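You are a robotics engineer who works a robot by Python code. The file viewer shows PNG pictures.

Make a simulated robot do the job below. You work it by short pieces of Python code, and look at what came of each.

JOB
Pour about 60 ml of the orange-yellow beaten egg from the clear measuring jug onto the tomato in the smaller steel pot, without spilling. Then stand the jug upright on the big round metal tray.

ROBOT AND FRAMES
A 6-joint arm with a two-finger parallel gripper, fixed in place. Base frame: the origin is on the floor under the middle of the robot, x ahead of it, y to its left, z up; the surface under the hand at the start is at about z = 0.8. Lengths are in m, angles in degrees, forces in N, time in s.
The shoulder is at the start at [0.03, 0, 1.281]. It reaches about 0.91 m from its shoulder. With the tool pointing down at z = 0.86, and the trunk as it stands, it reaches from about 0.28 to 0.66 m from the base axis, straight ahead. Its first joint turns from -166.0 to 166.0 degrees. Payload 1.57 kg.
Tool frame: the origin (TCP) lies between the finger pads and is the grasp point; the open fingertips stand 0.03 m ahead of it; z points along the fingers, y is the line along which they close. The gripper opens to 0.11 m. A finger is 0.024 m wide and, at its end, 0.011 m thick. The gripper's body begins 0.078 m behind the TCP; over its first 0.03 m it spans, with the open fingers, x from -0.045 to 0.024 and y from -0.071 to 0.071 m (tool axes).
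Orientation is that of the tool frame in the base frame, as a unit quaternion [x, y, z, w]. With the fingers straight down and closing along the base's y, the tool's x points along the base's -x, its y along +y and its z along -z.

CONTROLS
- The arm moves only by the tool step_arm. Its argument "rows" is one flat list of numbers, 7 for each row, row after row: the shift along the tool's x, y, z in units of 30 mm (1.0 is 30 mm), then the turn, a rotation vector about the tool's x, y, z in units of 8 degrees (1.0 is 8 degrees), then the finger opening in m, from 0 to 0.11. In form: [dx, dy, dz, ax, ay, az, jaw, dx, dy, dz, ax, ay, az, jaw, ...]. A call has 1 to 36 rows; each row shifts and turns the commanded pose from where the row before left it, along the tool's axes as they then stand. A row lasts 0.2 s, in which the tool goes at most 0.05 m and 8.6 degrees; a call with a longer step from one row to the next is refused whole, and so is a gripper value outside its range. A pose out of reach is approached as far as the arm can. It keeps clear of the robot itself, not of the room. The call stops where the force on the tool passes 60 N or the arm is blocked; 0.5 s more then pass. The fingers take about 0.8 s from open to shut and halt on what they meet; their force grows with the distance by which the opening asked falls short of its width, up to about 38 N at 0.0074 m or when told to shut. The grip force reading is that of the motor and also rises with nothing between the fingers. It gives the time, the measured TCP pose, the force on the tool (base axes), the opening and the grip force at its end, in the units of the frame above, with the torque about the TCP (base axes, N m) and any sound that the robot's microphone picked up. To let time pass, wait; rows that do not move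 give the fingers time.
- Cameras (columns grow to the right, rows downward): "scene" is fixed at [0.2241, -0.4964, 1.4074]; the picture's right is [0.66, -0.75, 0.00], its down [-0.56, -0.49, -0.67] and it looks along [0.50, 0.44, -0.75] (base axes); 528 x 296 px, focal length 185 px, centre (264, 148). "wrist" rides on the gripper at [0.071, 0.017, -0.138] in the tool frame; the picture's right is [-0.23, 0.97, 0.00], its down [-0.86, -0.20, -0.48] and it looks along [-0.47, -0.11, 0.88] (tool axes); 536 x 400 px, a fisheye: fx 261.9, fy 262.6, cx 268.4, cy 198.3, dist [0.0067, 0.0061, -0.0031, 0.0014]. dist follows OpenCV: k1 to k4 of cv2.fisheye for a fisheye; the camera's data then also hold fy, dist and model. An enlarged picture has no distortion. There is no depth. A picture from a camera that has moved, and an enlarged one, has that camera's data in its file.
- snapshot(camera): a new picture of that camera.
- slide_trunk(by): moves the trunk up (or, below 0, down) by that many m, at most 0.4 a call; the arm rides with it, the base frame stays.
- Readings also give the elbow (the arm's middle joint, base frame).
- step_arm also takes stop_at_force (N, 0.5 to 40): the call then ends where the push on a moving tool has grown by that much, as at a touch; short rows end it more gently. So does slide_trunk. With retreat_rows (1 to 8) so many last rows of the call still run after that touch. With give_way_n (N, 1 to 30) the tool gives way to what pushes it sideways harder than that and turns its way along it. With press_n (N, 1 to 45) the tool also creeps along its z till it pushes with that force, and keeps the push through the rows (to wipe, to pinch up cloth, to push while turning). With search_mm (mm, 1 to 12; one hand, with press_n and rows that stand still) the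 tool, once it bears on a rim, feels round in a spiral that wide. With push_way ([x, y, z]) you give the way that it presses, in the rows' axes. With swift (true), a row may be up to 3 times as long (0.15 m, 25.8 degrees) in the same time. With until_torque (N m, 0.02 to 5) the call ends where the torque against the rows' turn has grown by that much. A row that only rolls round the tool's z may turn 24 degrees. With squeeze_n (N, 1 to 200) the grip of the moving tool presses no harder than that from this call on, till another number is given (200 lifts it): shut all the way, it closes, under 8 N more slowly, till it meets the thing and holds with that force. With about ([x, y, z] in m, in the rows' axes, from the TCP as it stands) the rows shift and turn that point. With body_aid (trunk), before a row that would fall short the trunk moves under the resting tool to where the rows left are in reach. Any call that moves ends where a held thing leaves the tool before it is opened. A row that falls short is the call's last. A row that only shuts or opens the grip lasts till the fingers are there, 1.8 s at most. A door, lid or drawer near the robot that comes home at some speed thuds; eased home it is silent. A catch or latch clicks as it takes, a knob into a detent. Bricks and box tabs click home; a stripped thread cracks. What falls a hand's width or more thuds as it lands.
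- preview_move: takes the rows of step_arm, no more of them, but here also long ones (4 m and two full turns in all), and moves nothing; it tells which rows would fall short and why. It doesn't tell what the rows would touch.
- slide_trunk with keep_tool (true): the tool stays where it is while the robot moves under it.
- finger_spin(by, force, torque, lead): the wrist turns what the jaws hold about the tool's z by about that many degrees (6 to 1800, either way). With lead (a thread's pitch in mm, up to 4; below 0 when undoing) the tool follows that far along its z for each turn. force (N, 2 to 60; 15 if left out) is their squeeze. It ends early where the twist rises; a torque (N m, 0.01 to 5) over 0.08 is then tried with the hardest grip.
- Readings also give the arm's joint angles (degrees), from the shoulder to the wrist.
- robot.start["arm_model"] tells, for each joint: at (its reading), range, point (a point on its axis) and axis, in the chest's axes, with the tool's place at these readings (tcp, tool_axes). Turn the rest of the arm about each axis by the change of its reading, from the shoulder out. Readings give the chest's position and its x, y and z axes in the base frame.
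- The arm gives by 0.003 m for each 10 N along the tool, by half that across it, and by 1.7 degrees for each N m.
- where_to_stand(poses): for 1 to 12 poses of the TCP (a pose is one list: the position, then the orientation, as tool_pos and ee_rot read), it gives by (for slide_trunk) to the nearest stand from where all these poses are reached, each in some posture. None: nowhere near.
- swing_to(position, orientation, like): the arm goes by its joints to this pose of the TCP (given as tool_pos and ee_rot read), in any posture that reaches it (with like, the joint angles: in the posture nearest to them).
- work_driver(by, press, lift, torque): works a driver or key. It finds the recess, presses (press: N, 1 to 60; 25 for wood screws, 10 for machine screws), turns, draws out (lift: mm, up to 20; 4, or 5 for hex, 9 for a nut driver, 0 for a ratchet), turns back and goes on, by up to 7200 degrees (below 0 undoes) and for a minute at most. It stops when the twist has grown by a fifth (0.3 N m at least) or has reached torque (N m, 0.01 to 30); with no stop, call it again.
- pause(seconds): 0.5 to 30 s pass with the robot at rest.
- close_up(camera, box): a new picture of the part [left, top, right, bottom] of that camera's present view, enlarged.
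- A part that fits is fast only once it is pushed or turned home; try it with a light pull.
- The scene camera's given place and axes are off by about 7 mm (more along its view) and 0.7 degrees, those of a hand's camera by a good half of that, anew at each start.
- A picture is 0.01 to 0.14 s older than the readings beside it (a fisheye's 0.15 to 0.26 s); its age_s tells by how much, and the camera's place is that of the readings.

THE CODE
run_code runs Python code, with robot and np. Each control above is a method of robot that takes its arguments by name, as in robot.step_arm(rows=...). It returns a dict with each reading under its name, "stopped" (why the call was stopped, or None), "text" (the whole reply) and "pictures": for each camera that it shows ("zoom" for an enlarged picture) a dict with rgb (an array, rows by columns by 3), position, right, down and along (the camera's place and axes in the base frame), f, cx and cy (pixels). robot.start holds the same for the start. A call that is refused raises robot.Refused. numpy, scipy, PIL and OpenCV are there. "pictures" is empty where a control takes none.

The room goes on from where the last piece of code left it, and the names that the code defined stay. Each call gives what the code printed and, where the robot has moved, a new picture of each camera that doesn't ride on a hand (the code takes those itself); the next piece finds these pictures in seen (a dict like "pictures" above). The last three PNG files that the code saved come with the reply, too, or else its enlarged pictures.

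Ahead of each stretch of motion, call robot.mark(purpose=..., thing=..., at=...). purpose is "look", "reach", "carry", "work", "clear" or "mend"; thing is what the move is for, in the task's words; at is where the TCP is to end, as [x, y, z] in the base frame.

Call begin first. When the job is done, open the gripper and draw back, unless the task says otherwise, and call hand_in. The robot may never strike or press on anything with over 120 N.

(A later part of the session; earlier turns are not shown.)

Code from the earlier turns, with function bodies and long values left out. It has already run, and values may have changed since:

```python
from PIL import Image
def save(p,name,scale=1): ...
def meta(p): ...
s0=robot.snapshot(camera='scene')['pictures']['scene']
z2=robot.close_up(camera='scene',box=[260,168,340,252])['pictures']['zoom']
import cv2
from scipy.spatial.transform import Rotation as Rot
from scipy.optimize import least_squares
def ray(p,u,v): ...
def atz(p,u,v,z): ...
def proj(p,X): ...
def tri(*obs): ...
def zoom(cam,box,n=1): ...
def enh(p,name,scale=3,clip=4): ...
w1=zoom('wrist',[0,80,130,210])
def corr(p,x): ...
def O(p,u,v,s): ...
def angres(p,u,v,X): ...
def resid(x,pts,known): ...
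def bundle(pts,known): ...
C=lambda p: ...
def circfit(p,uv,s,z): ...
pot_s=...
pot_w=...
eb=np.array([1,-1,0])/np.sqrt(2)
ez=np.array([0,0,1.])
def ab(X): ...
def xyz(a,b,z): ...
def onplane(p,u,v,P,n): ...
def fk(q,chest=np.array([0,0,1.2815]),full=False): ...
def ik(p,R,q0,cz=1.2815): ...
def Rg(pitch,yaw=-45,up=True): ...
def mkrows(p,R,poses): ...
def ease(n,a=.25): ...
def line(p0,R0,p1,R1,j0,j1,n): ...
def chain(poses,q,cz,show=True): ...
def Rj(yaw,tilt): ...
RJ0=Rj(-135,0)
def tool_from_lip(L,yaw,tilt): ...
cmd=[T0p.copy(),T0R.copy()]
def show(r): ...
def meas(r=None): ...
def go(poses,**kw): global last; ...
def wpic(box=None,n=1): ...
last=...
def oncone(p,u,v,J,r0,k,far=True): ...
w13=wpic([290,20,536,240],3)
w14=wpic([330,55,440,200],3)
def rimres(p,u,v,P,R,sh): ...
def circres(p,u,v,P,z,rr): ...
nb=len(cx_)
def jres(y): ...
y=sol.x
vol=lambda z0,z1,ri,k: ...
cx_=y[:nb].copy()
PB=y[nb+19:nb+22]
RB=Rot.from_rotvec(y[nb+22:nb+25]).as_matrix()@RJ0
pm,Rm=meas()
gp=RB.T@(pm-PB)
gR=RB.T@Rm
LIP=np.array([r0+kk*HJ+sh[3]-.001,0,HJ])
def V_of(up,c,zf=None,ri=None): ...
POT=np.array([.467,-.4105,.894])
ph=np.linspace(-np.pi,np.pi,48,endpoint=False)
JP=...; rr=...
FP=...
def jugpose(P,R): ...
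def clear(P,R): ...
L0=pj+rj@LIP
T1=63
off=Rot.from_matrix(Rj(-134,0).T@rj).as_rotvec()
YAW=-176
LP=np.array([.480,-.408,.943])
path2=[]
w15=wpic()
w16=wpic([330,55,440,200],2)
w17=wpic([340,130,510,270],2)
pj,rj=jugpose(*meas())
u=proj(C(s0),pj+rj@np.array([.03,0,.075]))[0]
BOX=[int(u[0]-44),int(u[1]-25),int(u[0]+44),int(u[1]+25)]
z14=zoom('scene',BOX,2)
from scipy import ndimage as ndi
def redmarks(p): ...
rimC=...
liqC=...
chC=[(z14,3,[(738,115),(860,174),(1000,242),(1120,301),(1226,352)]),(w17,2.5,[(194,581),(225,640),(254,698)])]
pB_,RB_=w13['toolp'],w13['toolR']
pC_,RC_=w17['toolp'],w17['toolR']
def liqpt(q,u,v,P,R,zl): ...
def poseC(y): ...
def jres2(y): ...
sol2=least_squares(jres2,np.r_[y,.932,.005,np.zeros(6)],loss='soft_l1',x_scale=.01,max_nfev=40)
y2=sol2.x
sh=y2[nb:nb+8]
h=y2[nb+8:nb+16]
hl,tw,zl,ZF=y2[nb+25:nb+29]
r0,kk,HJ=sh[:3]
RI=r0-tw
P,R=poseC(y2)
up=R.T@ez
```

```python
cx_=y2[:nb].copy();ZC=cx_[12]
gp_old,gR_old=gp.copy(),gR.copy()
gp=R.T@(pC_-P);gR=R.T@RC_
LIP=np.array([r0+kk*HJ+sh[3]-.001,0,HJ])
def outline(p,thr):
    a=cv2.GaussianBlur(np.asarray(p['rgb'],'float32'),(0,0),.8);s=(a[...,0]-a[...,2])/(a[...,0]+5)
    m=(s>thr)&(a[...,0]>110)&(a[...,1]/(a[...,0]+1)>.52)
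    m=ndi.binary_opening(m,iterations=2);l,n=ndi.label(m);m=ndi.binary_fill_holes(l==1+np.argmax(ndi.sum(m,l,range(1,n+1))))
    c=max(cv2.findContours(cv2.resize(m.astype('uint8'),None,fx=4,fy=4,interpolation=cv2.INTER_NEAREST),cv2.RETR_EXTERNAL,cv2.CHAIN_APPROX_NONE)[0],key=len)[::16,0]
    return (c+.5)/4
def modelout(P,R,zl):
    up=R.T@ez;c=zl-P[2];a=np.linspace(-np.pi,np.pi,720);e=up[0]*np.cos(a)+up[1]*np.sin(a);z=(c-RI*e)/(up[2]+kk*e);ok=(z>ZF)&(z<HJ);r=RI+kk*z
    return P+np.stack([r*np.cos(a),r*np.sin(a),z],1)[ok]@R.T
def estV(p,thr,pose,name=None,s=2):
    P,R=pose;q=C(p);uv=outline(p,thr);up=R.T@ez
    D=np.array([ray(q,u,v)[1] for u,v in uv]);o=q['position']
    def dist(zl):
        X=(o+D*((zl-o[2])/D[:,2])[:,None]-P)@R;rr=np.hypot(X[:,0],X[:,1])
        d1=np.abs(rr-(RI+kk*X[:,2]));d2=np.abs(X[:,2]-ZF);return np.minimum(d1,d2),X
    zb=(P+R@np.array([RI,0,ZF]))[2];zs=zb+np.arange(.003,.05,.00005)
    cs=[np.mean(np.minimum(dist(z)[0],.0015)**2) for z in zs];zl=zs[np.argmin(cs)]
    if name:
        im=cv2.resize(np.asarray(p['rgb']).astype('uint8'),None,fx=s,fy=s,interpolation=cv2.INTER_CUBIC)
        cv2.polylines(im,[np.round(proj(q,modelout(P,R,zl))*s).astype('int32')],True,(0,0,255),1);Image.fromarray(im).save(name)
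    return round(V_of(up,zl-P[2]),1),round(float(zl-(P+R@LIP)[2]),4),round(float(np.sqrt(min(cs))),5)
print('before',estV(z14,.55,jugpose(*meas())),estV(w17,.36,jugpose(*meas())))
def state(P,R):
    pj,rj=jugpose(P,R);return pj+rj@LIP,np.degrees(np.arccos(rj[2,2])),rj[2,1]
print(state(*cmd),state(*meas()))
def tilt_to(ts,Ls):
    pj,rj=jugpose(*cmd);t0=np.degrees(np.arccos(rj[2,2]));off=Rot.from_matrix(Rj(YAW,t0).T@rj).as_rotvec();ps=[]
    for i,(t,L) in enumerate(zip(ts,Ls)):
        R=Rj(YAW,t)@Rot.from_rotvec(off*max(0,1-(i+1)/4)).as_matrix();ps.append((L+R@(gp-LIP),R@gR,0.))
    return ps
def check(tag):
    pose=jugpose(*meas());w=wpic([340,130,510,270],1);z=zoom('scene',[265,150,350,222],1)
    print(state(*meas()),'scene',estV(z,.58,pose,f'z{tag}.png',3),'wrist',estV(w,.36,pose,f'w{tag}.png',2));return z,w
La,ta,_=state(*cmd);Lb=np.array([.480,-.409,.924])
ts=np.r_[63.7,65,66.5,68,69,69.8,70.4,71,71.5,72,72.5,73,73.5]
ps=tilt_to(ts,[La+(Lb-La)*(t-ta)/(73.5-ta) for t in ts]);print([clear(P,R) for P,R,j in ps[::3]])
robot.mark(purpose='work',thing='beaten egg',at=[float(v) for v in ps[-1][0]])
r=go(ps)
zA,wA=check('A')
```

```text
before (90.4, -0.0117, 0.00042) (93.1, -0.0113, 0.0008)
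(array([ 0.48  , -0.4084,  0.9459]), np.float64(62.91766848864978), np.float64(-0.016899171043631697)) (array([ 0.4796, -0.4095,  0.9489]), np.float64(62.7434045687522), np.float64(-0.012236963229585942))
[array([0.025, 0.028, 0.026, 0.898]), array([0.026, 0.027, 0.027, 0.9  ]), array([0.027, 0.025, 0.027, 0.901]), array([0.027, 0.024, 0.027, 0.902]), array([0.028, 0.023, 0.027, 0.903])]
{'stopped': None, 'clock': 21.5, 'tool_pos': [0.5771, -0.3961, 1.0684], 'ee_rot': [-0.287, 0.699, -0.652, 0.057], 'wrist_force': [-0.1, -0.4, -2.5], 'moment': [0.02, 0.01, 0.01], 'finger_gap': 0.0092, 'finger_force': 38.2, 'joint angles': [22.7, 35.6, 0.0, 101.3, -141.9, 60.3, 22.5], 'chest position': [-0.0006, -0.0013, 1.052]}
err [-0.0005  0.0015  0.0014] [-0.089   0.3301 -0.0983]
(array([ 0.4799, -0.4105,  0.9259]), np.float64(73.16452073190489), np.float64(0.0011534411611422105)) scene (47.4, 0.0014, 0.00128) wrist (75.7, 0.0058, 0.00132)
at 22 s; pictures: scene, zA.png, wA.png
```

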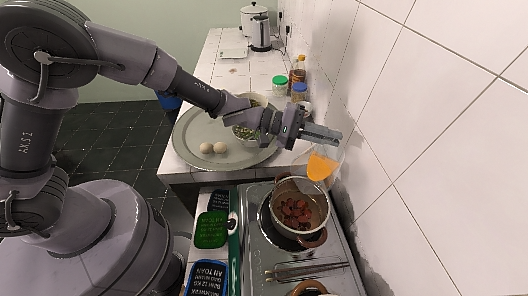

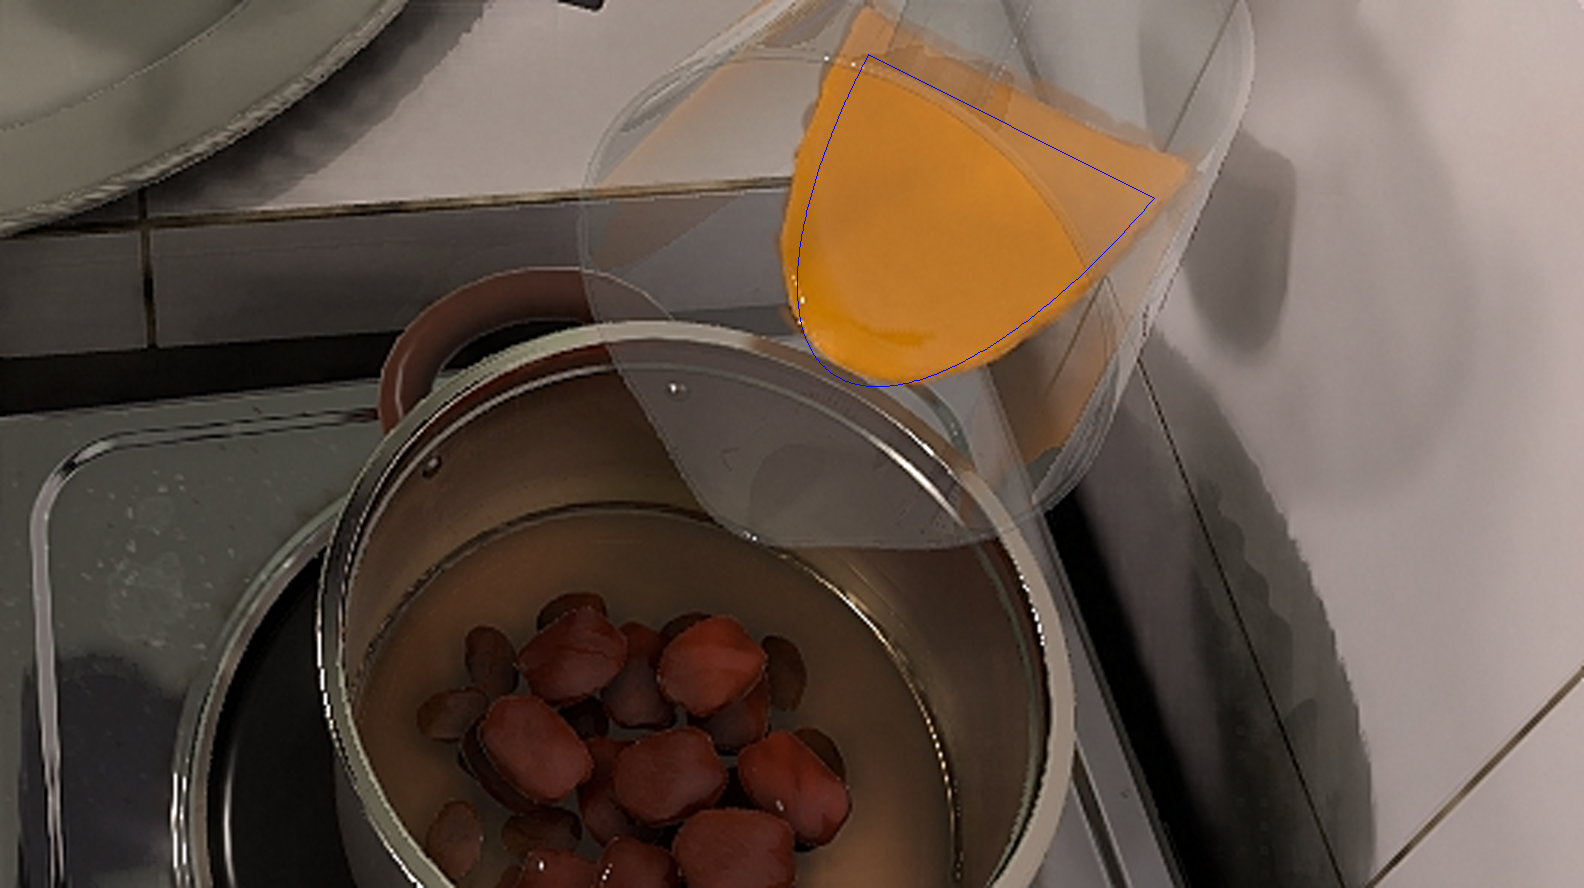

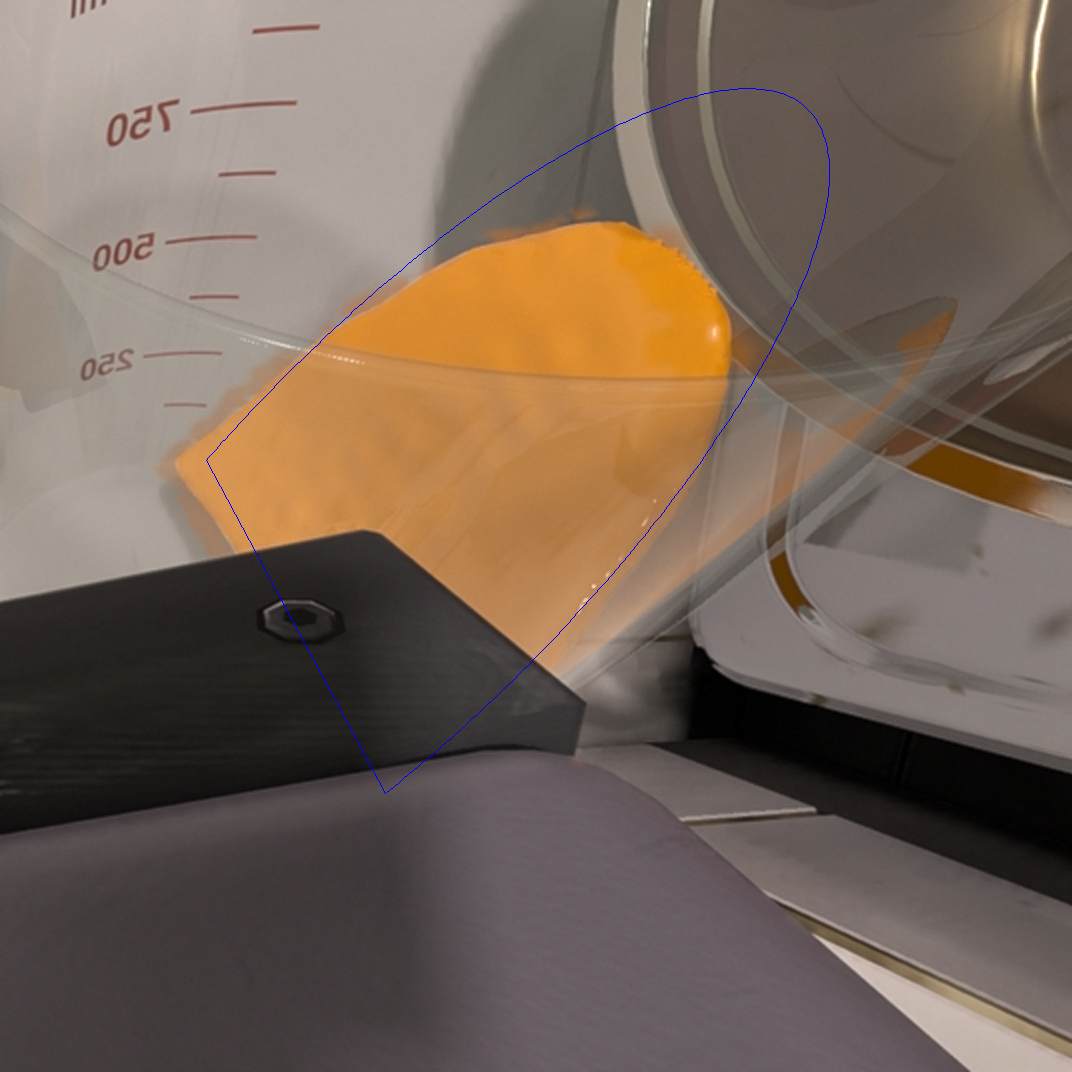

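```python
from scipy.optimize import brentq
def overlay(p,pose,Vs,name,s=2):
    P,R=pose;q=C(p);up=R.T@ez
    im=cv2.resize(np.asarray(p['rgb']).astype('uint8'),None,fx=s,fy=s,interpolation=cv2.INTER_CUBIC)
    for V,col in zip(Vs,[(0,0,255),(0,160,0),(255,0,255),(0,255,255)]):
        c=brentq(lambda c:V_of(up,c)-V,-.1,.15)
        cv2.polylines(im,[np.round(proj(q,modelout(P,R,c+P[2]))*s).astype('int32')],True,col,1)
    if name:Image.fromarray(im).save(name)
    return im
def check(tag,Vs=(91,61,31)):
    global last
    rr=robot.close_up(camera='scene',box=[265,145,350,222]);z=rr['pictures']['zoom'];print(rr.get('clock'),rr['text'][:200])
    pose=jugpose(*meas());w=wpic([340,100,530,270],1)
    print(state(*meas()));overlay(z,pose,Vs,f'z{tag}.png',3);overlay(w,pose,Vs,f'w{tag}.png',2);return z,w
zB,wB=check('B')
```

```text
None 3.84 times; it has an f, cx and cy of its own
(array([ 0.4799, -0.4105,  0.9259]), np.float64(73.16452073190489), np.float64(0.0011534411611422105))
at 24 s; pictures: zB.png, wB.png
```

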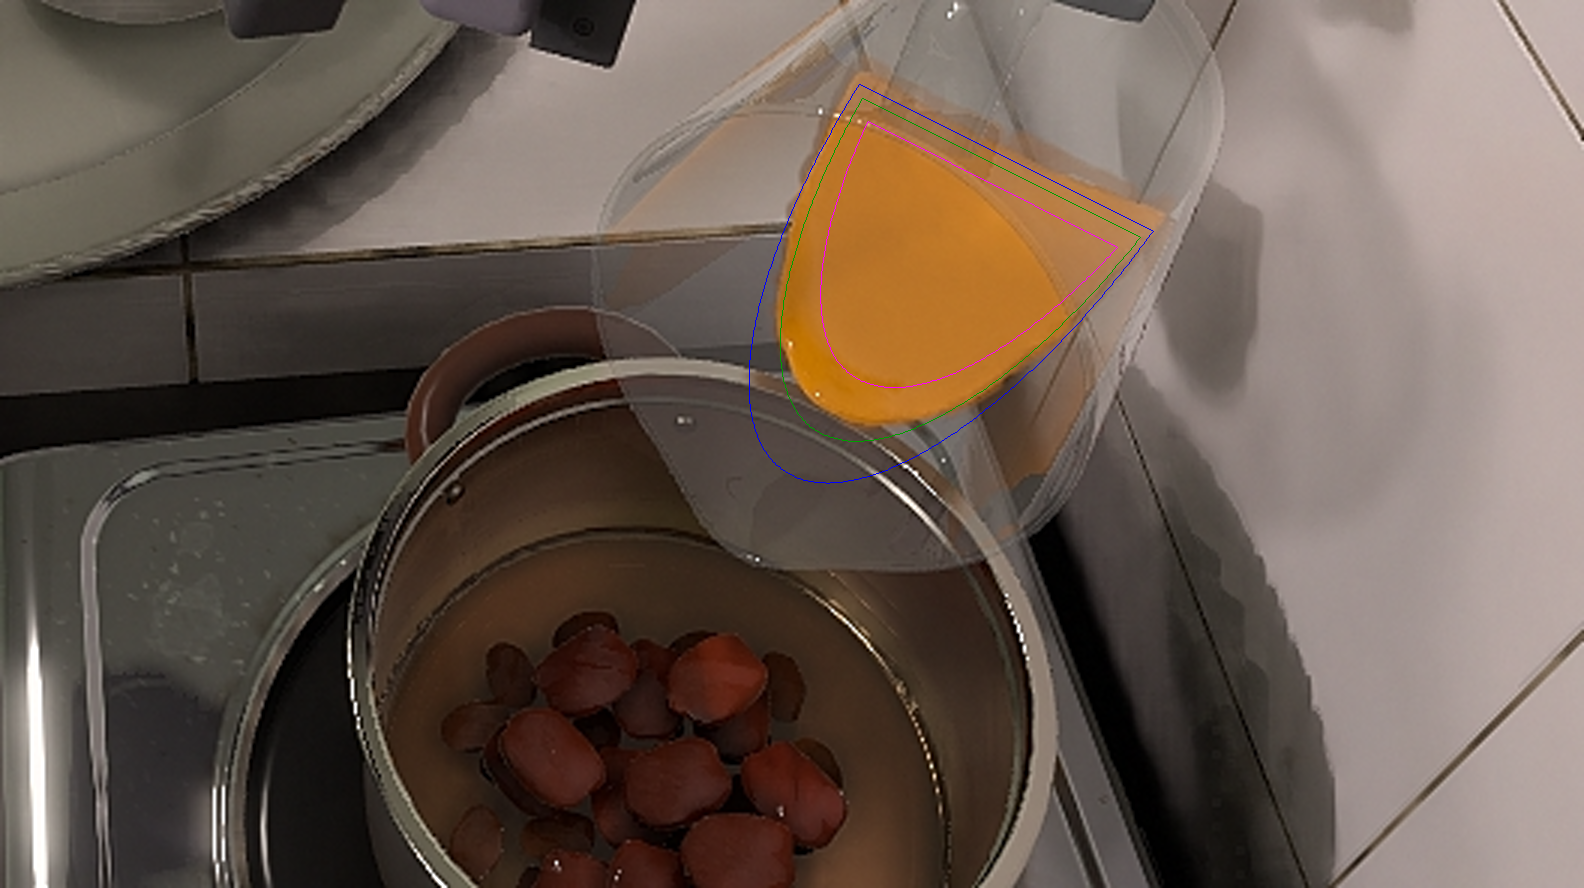

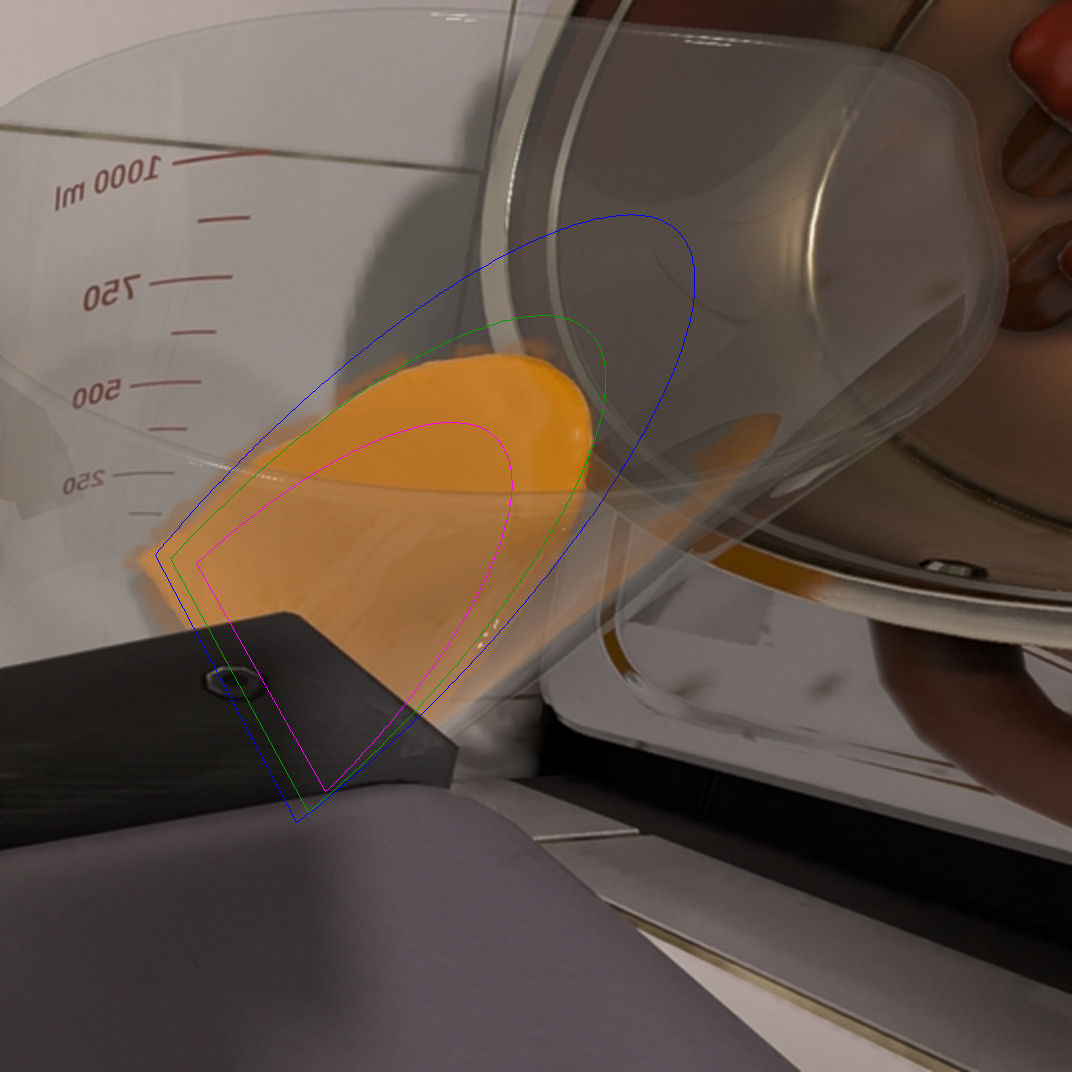

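```python
FL=[]
def weigh(t):
    global last
    r=robot.pause(seconds=t);last=r;FL.append((r['clock'],t,state(*meas())[1],r));return r
r=weigh(2);print(r['text']);print({k:v for k,v in r.items() if k not in('text','pictures')})
r=weigh(2);print(r['text'])
print(robot.snapshot(camera='wrist').keys())
zC,wC=check('C')
```

```text
clock: 26.3
tool_pos: [0.5772, -0.3961, 1.0683]
ee_rot: [-0.287, 0.699, -0.652, 0.057]
wrist_force: [0.5, 0.8, -1.9]
mean force: [0.01, 0.1, -2.36]
moment: [0.0, 0.03, -0.01]
finger_gap: 0.0092
finger_force: 37.7
joint angles: [22.7, 35.6, 0.0, 101.3, -141.9, 60.3, 22.5]
elbow: [0.2413, -0.0881, 1.3088]
trunk travel left (down, up): [-0.044, 0.546]
chest position: [-0.0005, -0.0012, 1.052]
chest axes: [[1.0, 0.0, -0.0002], [0.0, 1.0, 0.0001], [0.0002, -0.0001, 1.0]]
{'stopped': None, 'clock': 26.3, 'tool_pos': [0.5772, -0.3961, 1.0683], 'ee_rot': [-0.287, 0.699, -0.652, 0.057], 'wrist_force': [0.5, 0.8, -1.9], 'mean force': [0.01, 0.1, -2.36], 'moment': [0.0, 0.03, -0.01], 'finger_gap': 0.0092, 'finger_force': 37.7, 'joint angles': [22.7, 35.6, 0.0, 101.3, -141.9, 60.3, 22.5], 'elbow': [0.2413, -0.0881, 1.3088], 'trunk travel left (down, up)': [-0.044, 0.546], 'chest position': [-0.0005, -0.0012, 1.052], 'chest axes': [[1.0, 0.0, -0.0002], [0.0, 1.0, 0.0001], [0.0002, -0.0001, 1.0]]}
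clock: 28.3
tool_pos: [0.5772, -0.396, 1.0683]
ee_rot: [-0.287, 0.699, -0.652, 0.057]
wrist_force: [-0.2, -0.1, -2.1]
mean force: [0.03, 0.0, -2.51]
moment: [0.01, 0.01, -0.01]
finger_gap: 0.0092
finger_force: 37.6
joint angles: [22.7, 35.6, 0.0, 101.3, -141.9, 60.3, 22.5]
elbow: [0.2413, -0.0881, 1.3088]
trunk travel left (down, up): [-0.044, 0.546]
chest position: [-0.0005, -0.0012, 1.052]
chest axes: [[1.0, 0.0, -0.0002], [0.0, 1.0, 0.0001], [0.0002, -0.0001, 1.0]]
dict_keys(['stopped', 'text', 'taken', 'pictures'])
None 3.84 times; it has an f, cx and cy of its own
(array([ 0.48  , -0.4104,  0.9258]), np.float64(73.16452073190489), np.float64(0.0011534411611422105))
at 28 s; pictures: scene, zC.png, wC.png
```

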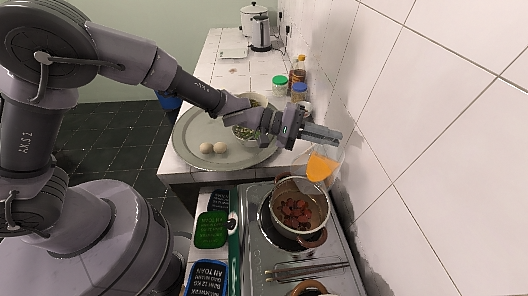

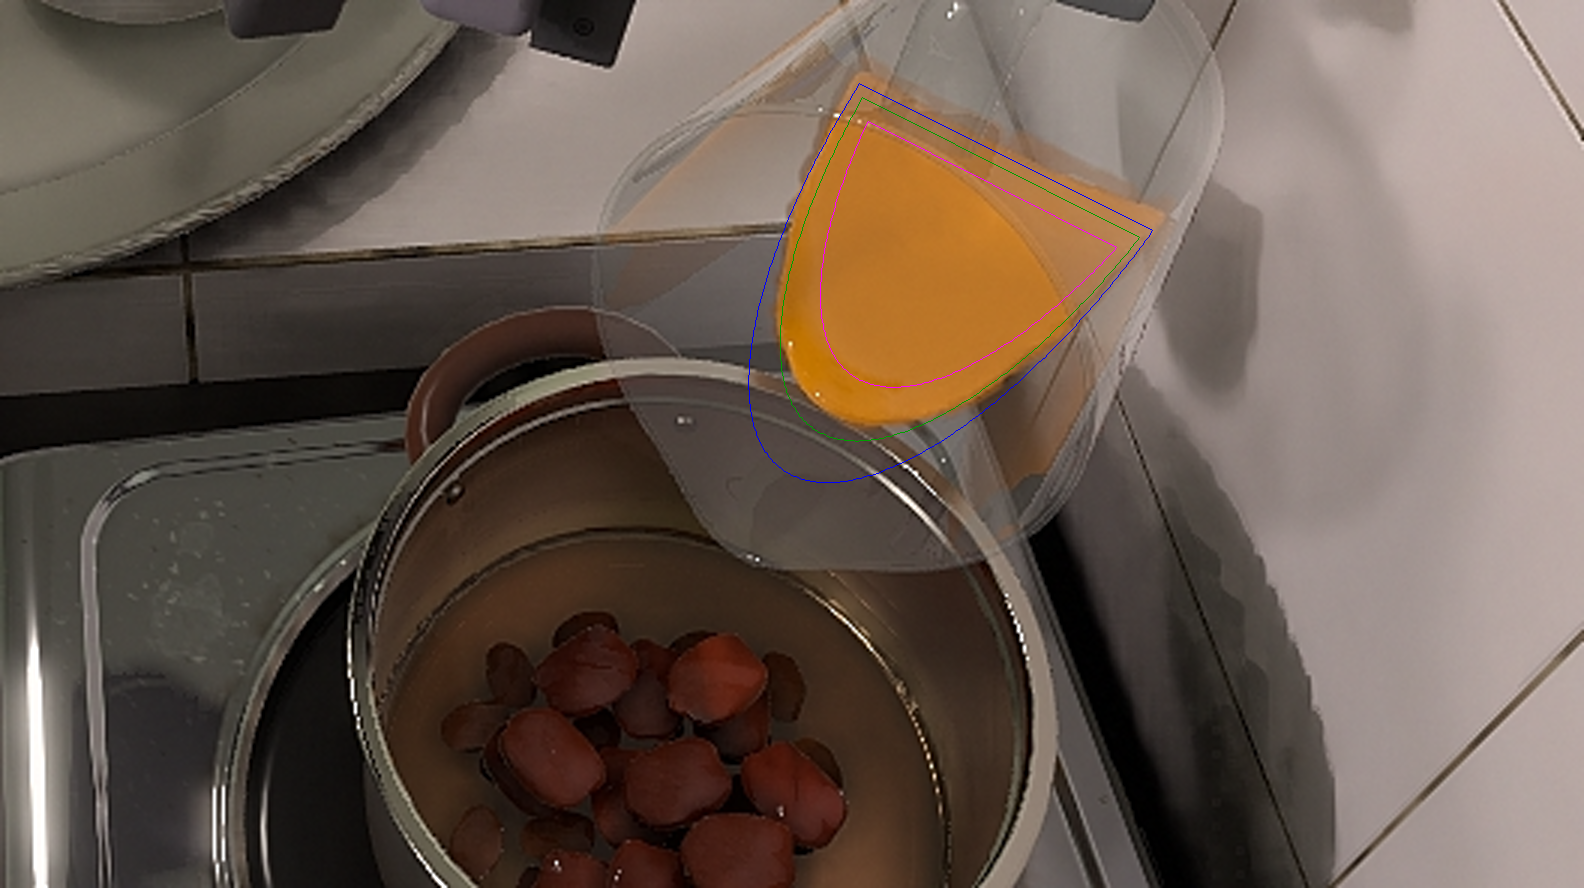

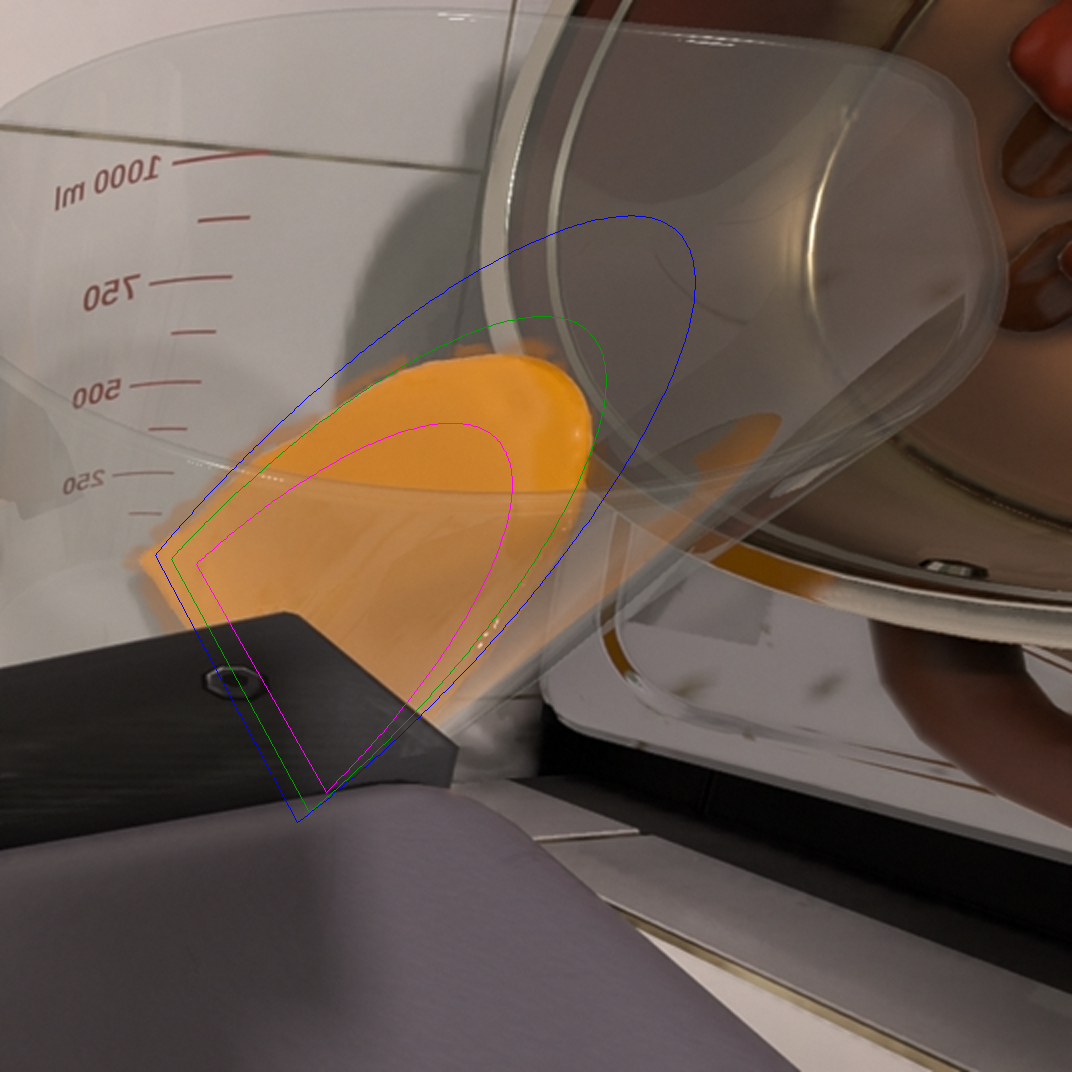

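```python
import time
t=time.time()
for i in range(3):
    r=weigh(10);print(r['clock'],r['mean force'],time.time()-t)
```

```text
38.3 [0.04, -0.01, -2.55] 7.315021753311157
48.3 [0.04, -0.04, -2.44] 15.934134006500244
58.3 [0.0, 0.07, -2.5] 25.039196014404297
at 58 s; pictures: scene
```

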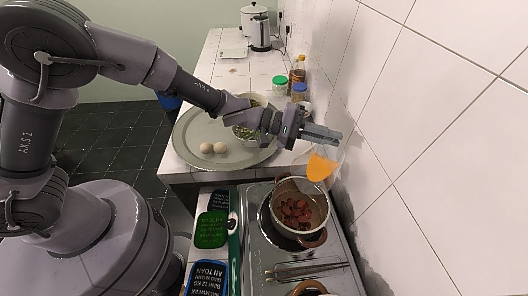

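```python
def tilt(t1,rate,L1=None):
    La,ta,_=state(*cmd);L1=La if L1 is None else np.array(L1);n=max(1,int(np.ceil(abs(t1-ta)/rate/.2)));ss=np.arange(1,n+1)/n
    ps=tilt_to(ta+(t1-ta)*ss,[La+(L1-La)*s for s in ss]);print(clear(*ps[-1][:2]))
    robot.mark(purpose='work',thing='beaten egg',at=[float(v) for v in ps[-1][0]])
    return go(ps)
for t in (85,90,95): print(t,ik(*tool_from_lip(np.array([.48,-.409,.912]),YAW,t),last['joint angles'],1.052))
r=tilt(80,3,[.480,-.409,.914])
r=weigh(1.5);print(r['mean force'])
zD,wD=check('D')
```

```text
85 (array([  24.6724,   33.6777,    0.    ,  109.3758, -153.9541,   68.2167,
         39.775 ]), np.float64(4.346194893506532e-10))
90 (array([  25.6407,   32.6378,    0.    ,  112.4348, -158.1546,   71.7817,
         45.8135]), np.float64(1.5281363096279817e-13))
95 (array([  26.6438,   31.8807,    0.    ,  115.3415, -162.1681,   75.7509,
         51.4469]), np.float64(2.774815248900804e-09))
[0.031 0.019 0.031 0.909]
{'stopped': None, 'clock': 61.0, 'tool_pos': [0.5596, -0.3982, 1.0701], 'ee_rot': [-0.25, 0.697, -0.665, 0.101], 'wrist_force': [-0.1, 0.3, -3.2], 'moment': [-0.01, 0.03, -0.01], 'finger_gap': 0.0092, 'finger_force': 38.3, 'joint angles': [24.1, 34.4, 0.0, 106.0, -149.3, 64.1, 33.2], 'chest position': [-0.0006, -0.0012, 1.052]}
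err [-0.0016  0.0017  0.003 ] [-0.0506  0.0806  0.2004]
[0.16, 0.18, -2.49]
None 3.84 times; it has an f, cx and cy of its own
(array([ 0.4798, -0.4118,  0.9171]), np.float64(79.9159852171802), np.float64(0.0007800572396506951))
at 63 s; pictures: scene, zD.png, wD.png
```

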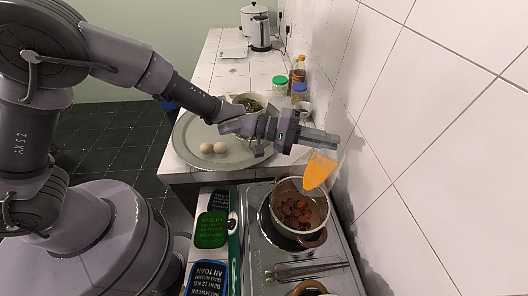

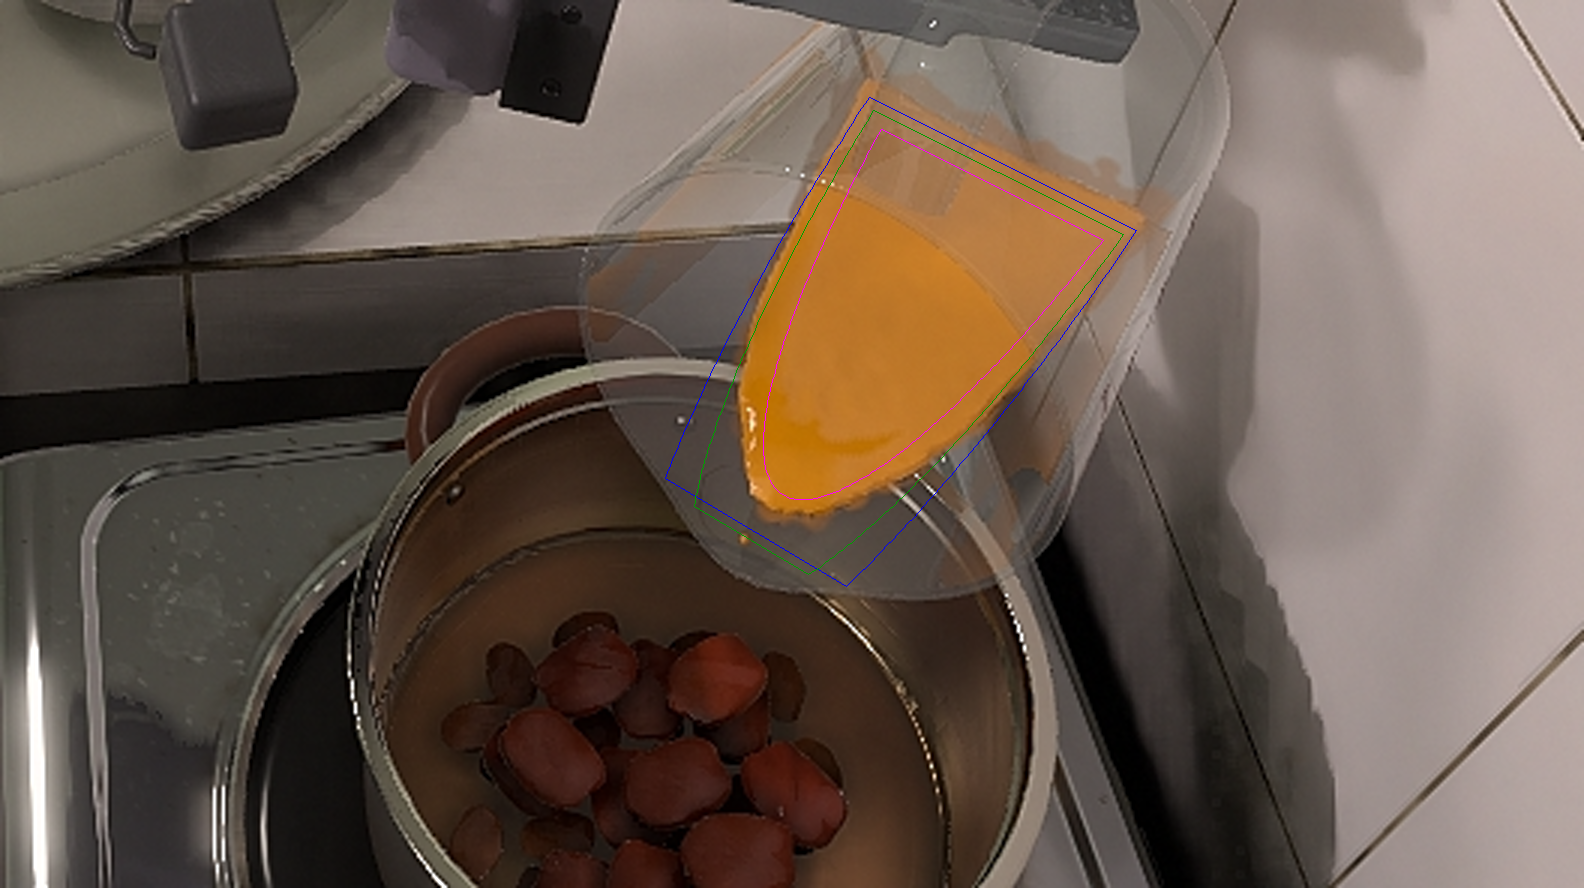

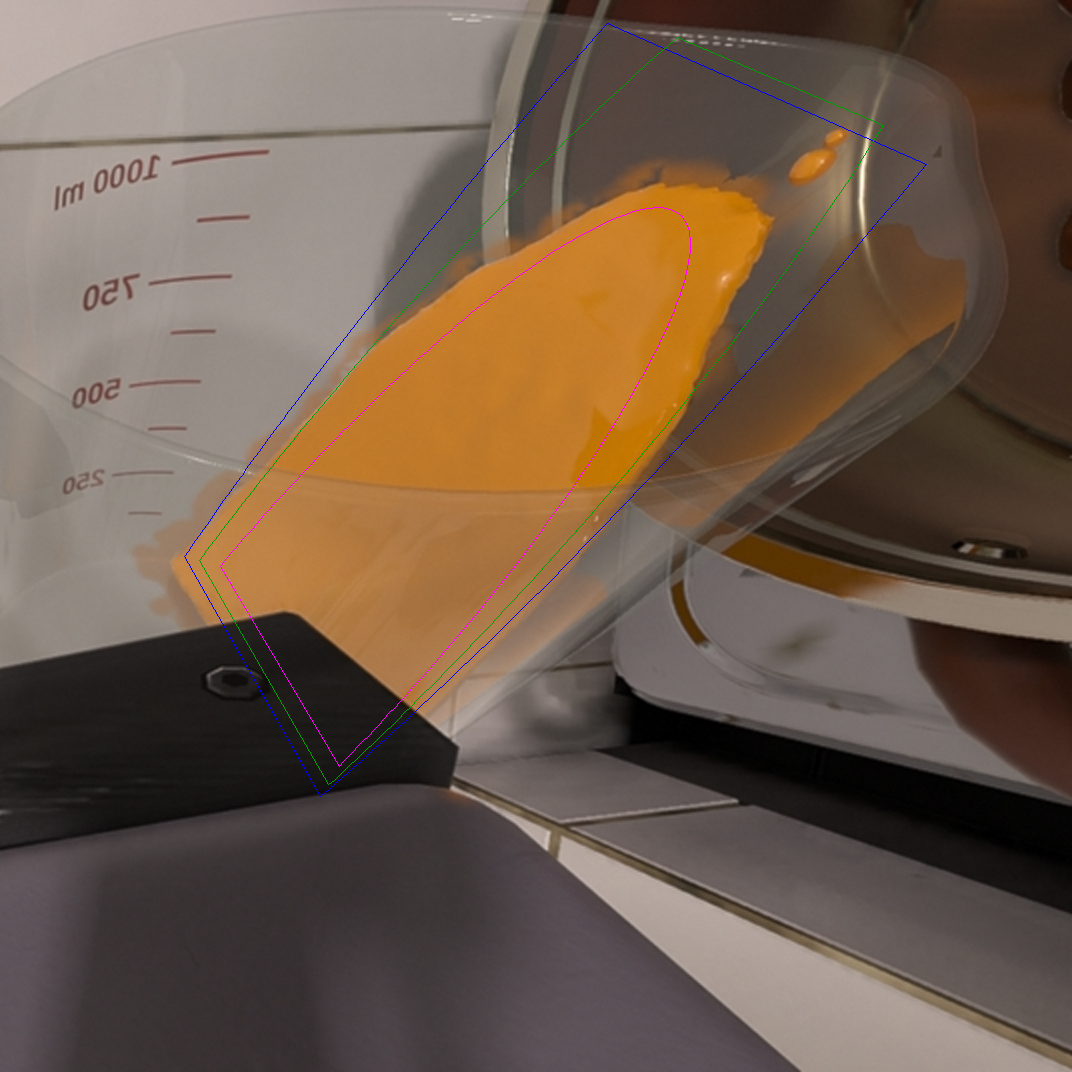

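```python
for t in range(80,90):
    up=Rj(0,t).T@ez;print(t,[round(V_of(up,up@np.array([RI+kk*.115,0,.115])+hh),1) for hh in (.004,.006,.008,.009)])
r=tilt(82.5,2)
r=weigh(1);zE,wE=check('E')
for t in (3,5): r=weigh(t);print(r['clock'],r['mean force'])
zF,wF=check('F')
import os
Image.open('zE.png').save('zE2.png')
```

```text
80 [48.5, 64.8, 82.9, 92.5]
81 [41.9, 57.7, 75.3, 84.7]
82 [35.7, 51.0, 68.2, 77.4]
83 [30.0, 44.7, 61.4, 70.3]
84 [24.7, 38.9, 55.0, 63.7]
85 [19.9, 33.4, 49.0, 57.4]
86 [15.8, 28.5, 43.4, 51.5]
87 [12.2, 24.1, 38.3, 46.1]
88 [9.5, 20.3, 33.6, 41.1]
89 [8.1, 17.2, 29.6, 36.7]
[0.033 0.019 0.031 0.913]
{'stopped': None, 'clock': 64.5, 'tool_pos': [0.5533, -0.3966, 1.0732], 'ee_rot': [-0.234, 0.696, -0.669, 0.114], 'wrist_force': [-0.8, 0.3, -2.5], 'moment': [0.01, 0.03, 0.0], 'finger_gap': 0.0092, 'finger_force': 38.0, 'joint angles': [24.2, 33.8, 0.0, 107.5, -151.1, 66.0, 35.8], 'chest position': [-0.0005, -0.0012, 1.052]}
err [0.0001 0.0005 0.0027] [-0.0647  0.1912 -0.1066]
None 3.84 times; it has an f, cx and cy of its own
(array([ 0.4799, -0.4094,  0.9169]), np.float64(82.304822294799), np.float64(0.0008972891904222842))
70.2 [-0.1, 0.12, -2.49]
75.2 [-0.07, -0.08, -2.46]
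None 3.84 times; it has an f, cx and cy of its own
(array([ 0.4799, -0.4094,  0.9169]), np.float64(82.304822294799), np.float64(0.0008972891904222842))
at 75 s; pictures: scene, zF.png, wF.png, zE2.png
```

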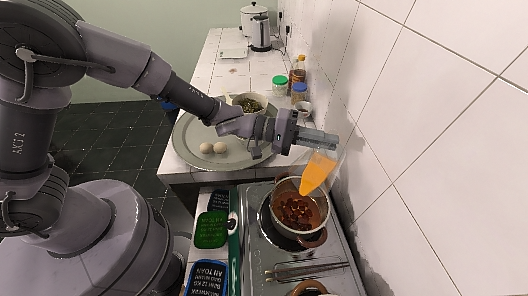

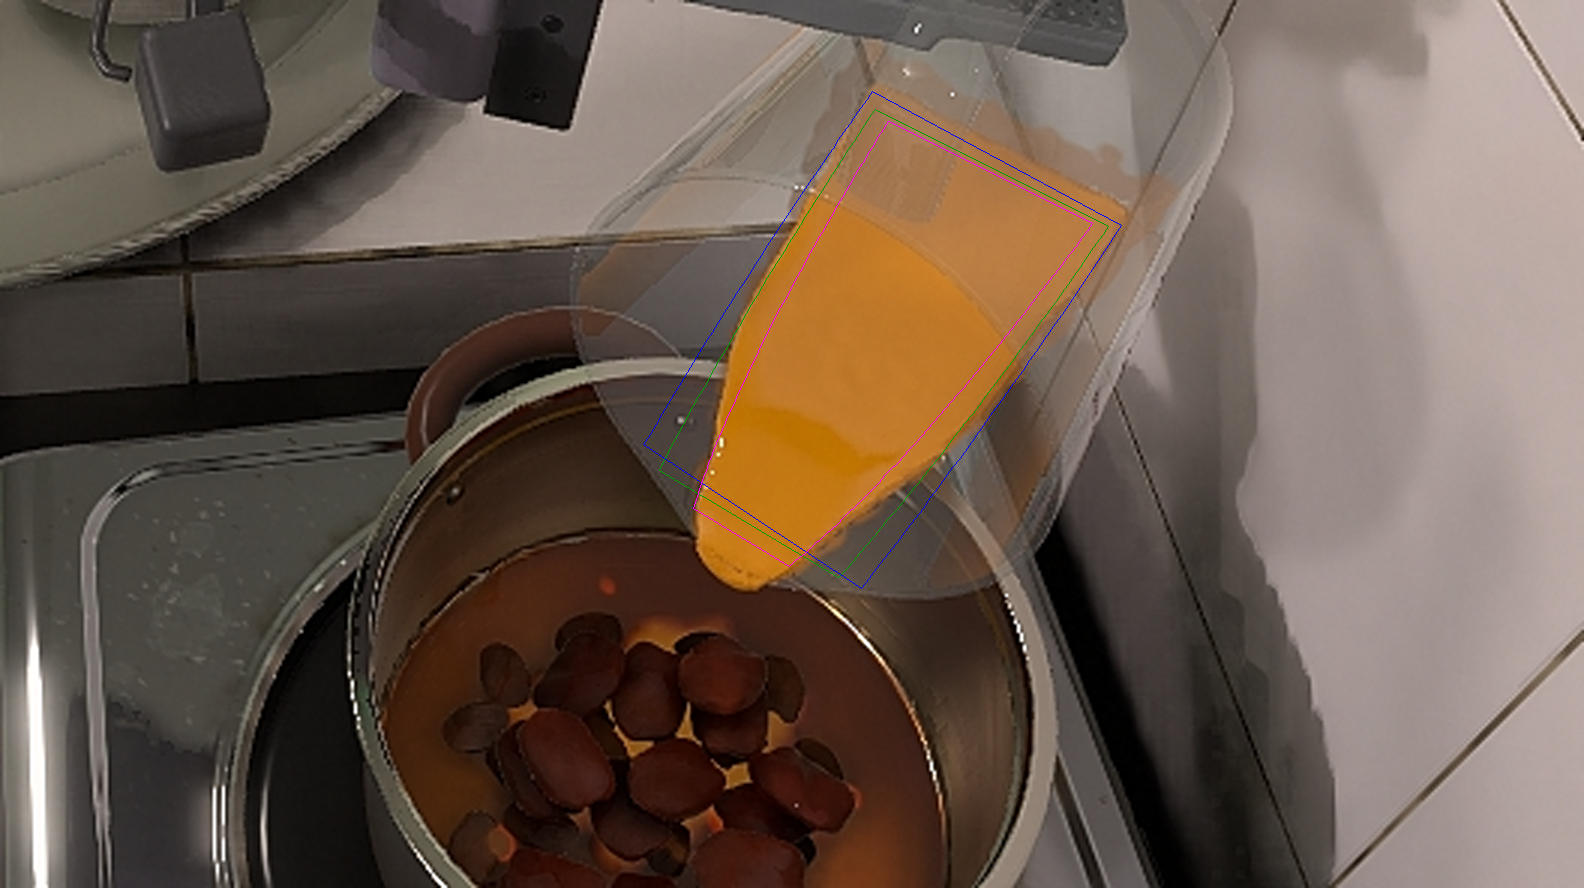

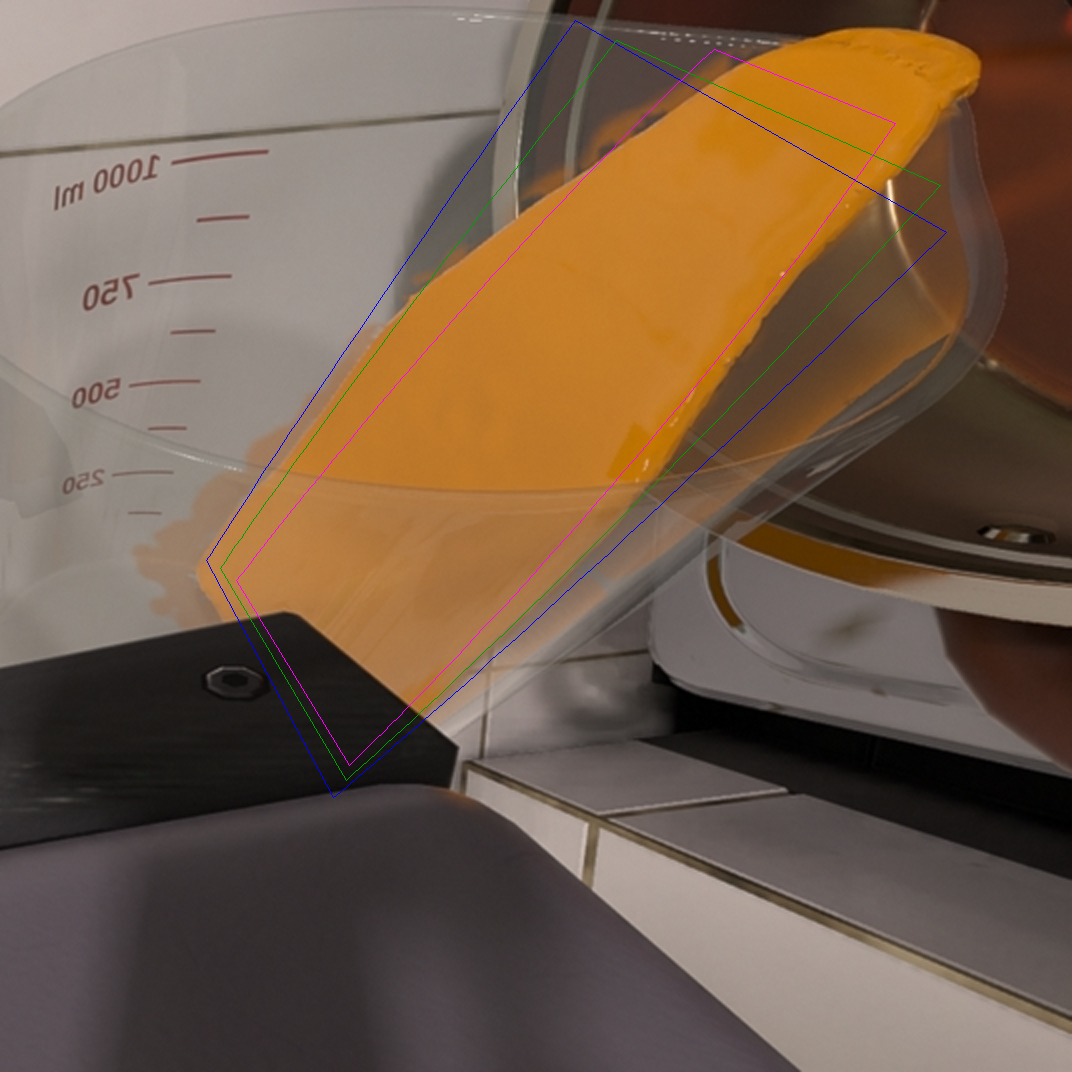

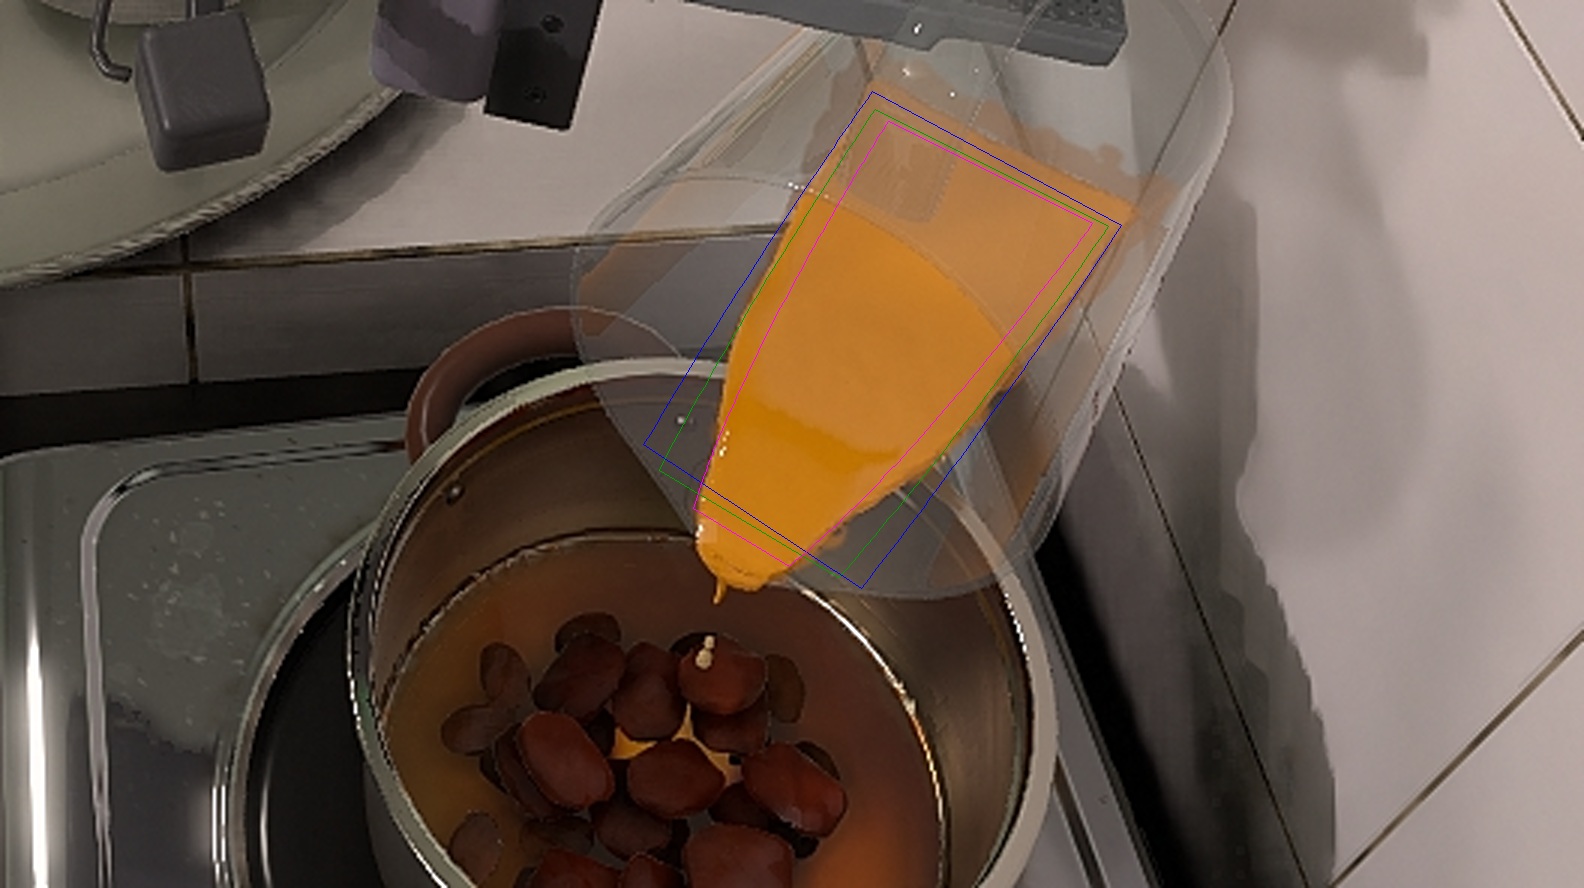

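```python
r=tilt(87,2.5)
zG0=zoom('scene',[255,150,350,250]);save(zG0,'zG0.png',3)
for t in (3,5,10): r=weigh(t);print(r['clock'],r['mean force'])
zG,wG=check('G')
```

```text
[0.036 0.019 0.031 0.913]
{'stopped': None, 'clock': 77.6, 'tool_pos': [0.5411, -0.3989, 1.0767], 'ee_rot': [-0.208, 0.691, -0.678, 0.142], 'wrist_force': [-0.3, -0.4, -2.3], 'moment': [0.03, 0.04, 0.0], 'finger_gap': 0.0092, 'finger_force': 37.7, 'joint angles': [25.1, 33.0, 0.0, 110.3, -155.5, 69.3, 41.7], 'chest position': [-0.0007, -0.0013, 1.052]}
err [-0.0007  0.0017  0.0009] [-0.384   0.1468 -0.0344]
81.4 [0.02, -0.14, -2.26]
86.5 [-0.03, 0.02, -2.16]
96.5 [-0.02, -0.07, -2.23]
None 3.84 times; it has an f, cx and cy of its own
(array([ 0.4812, -0.4105,  0.9154]), np.float64(87.06888561417142), np.float64(-0.0014780652897049915))
at 97 s; pictures: scene, zG0.png, zG.png, wG.png
```

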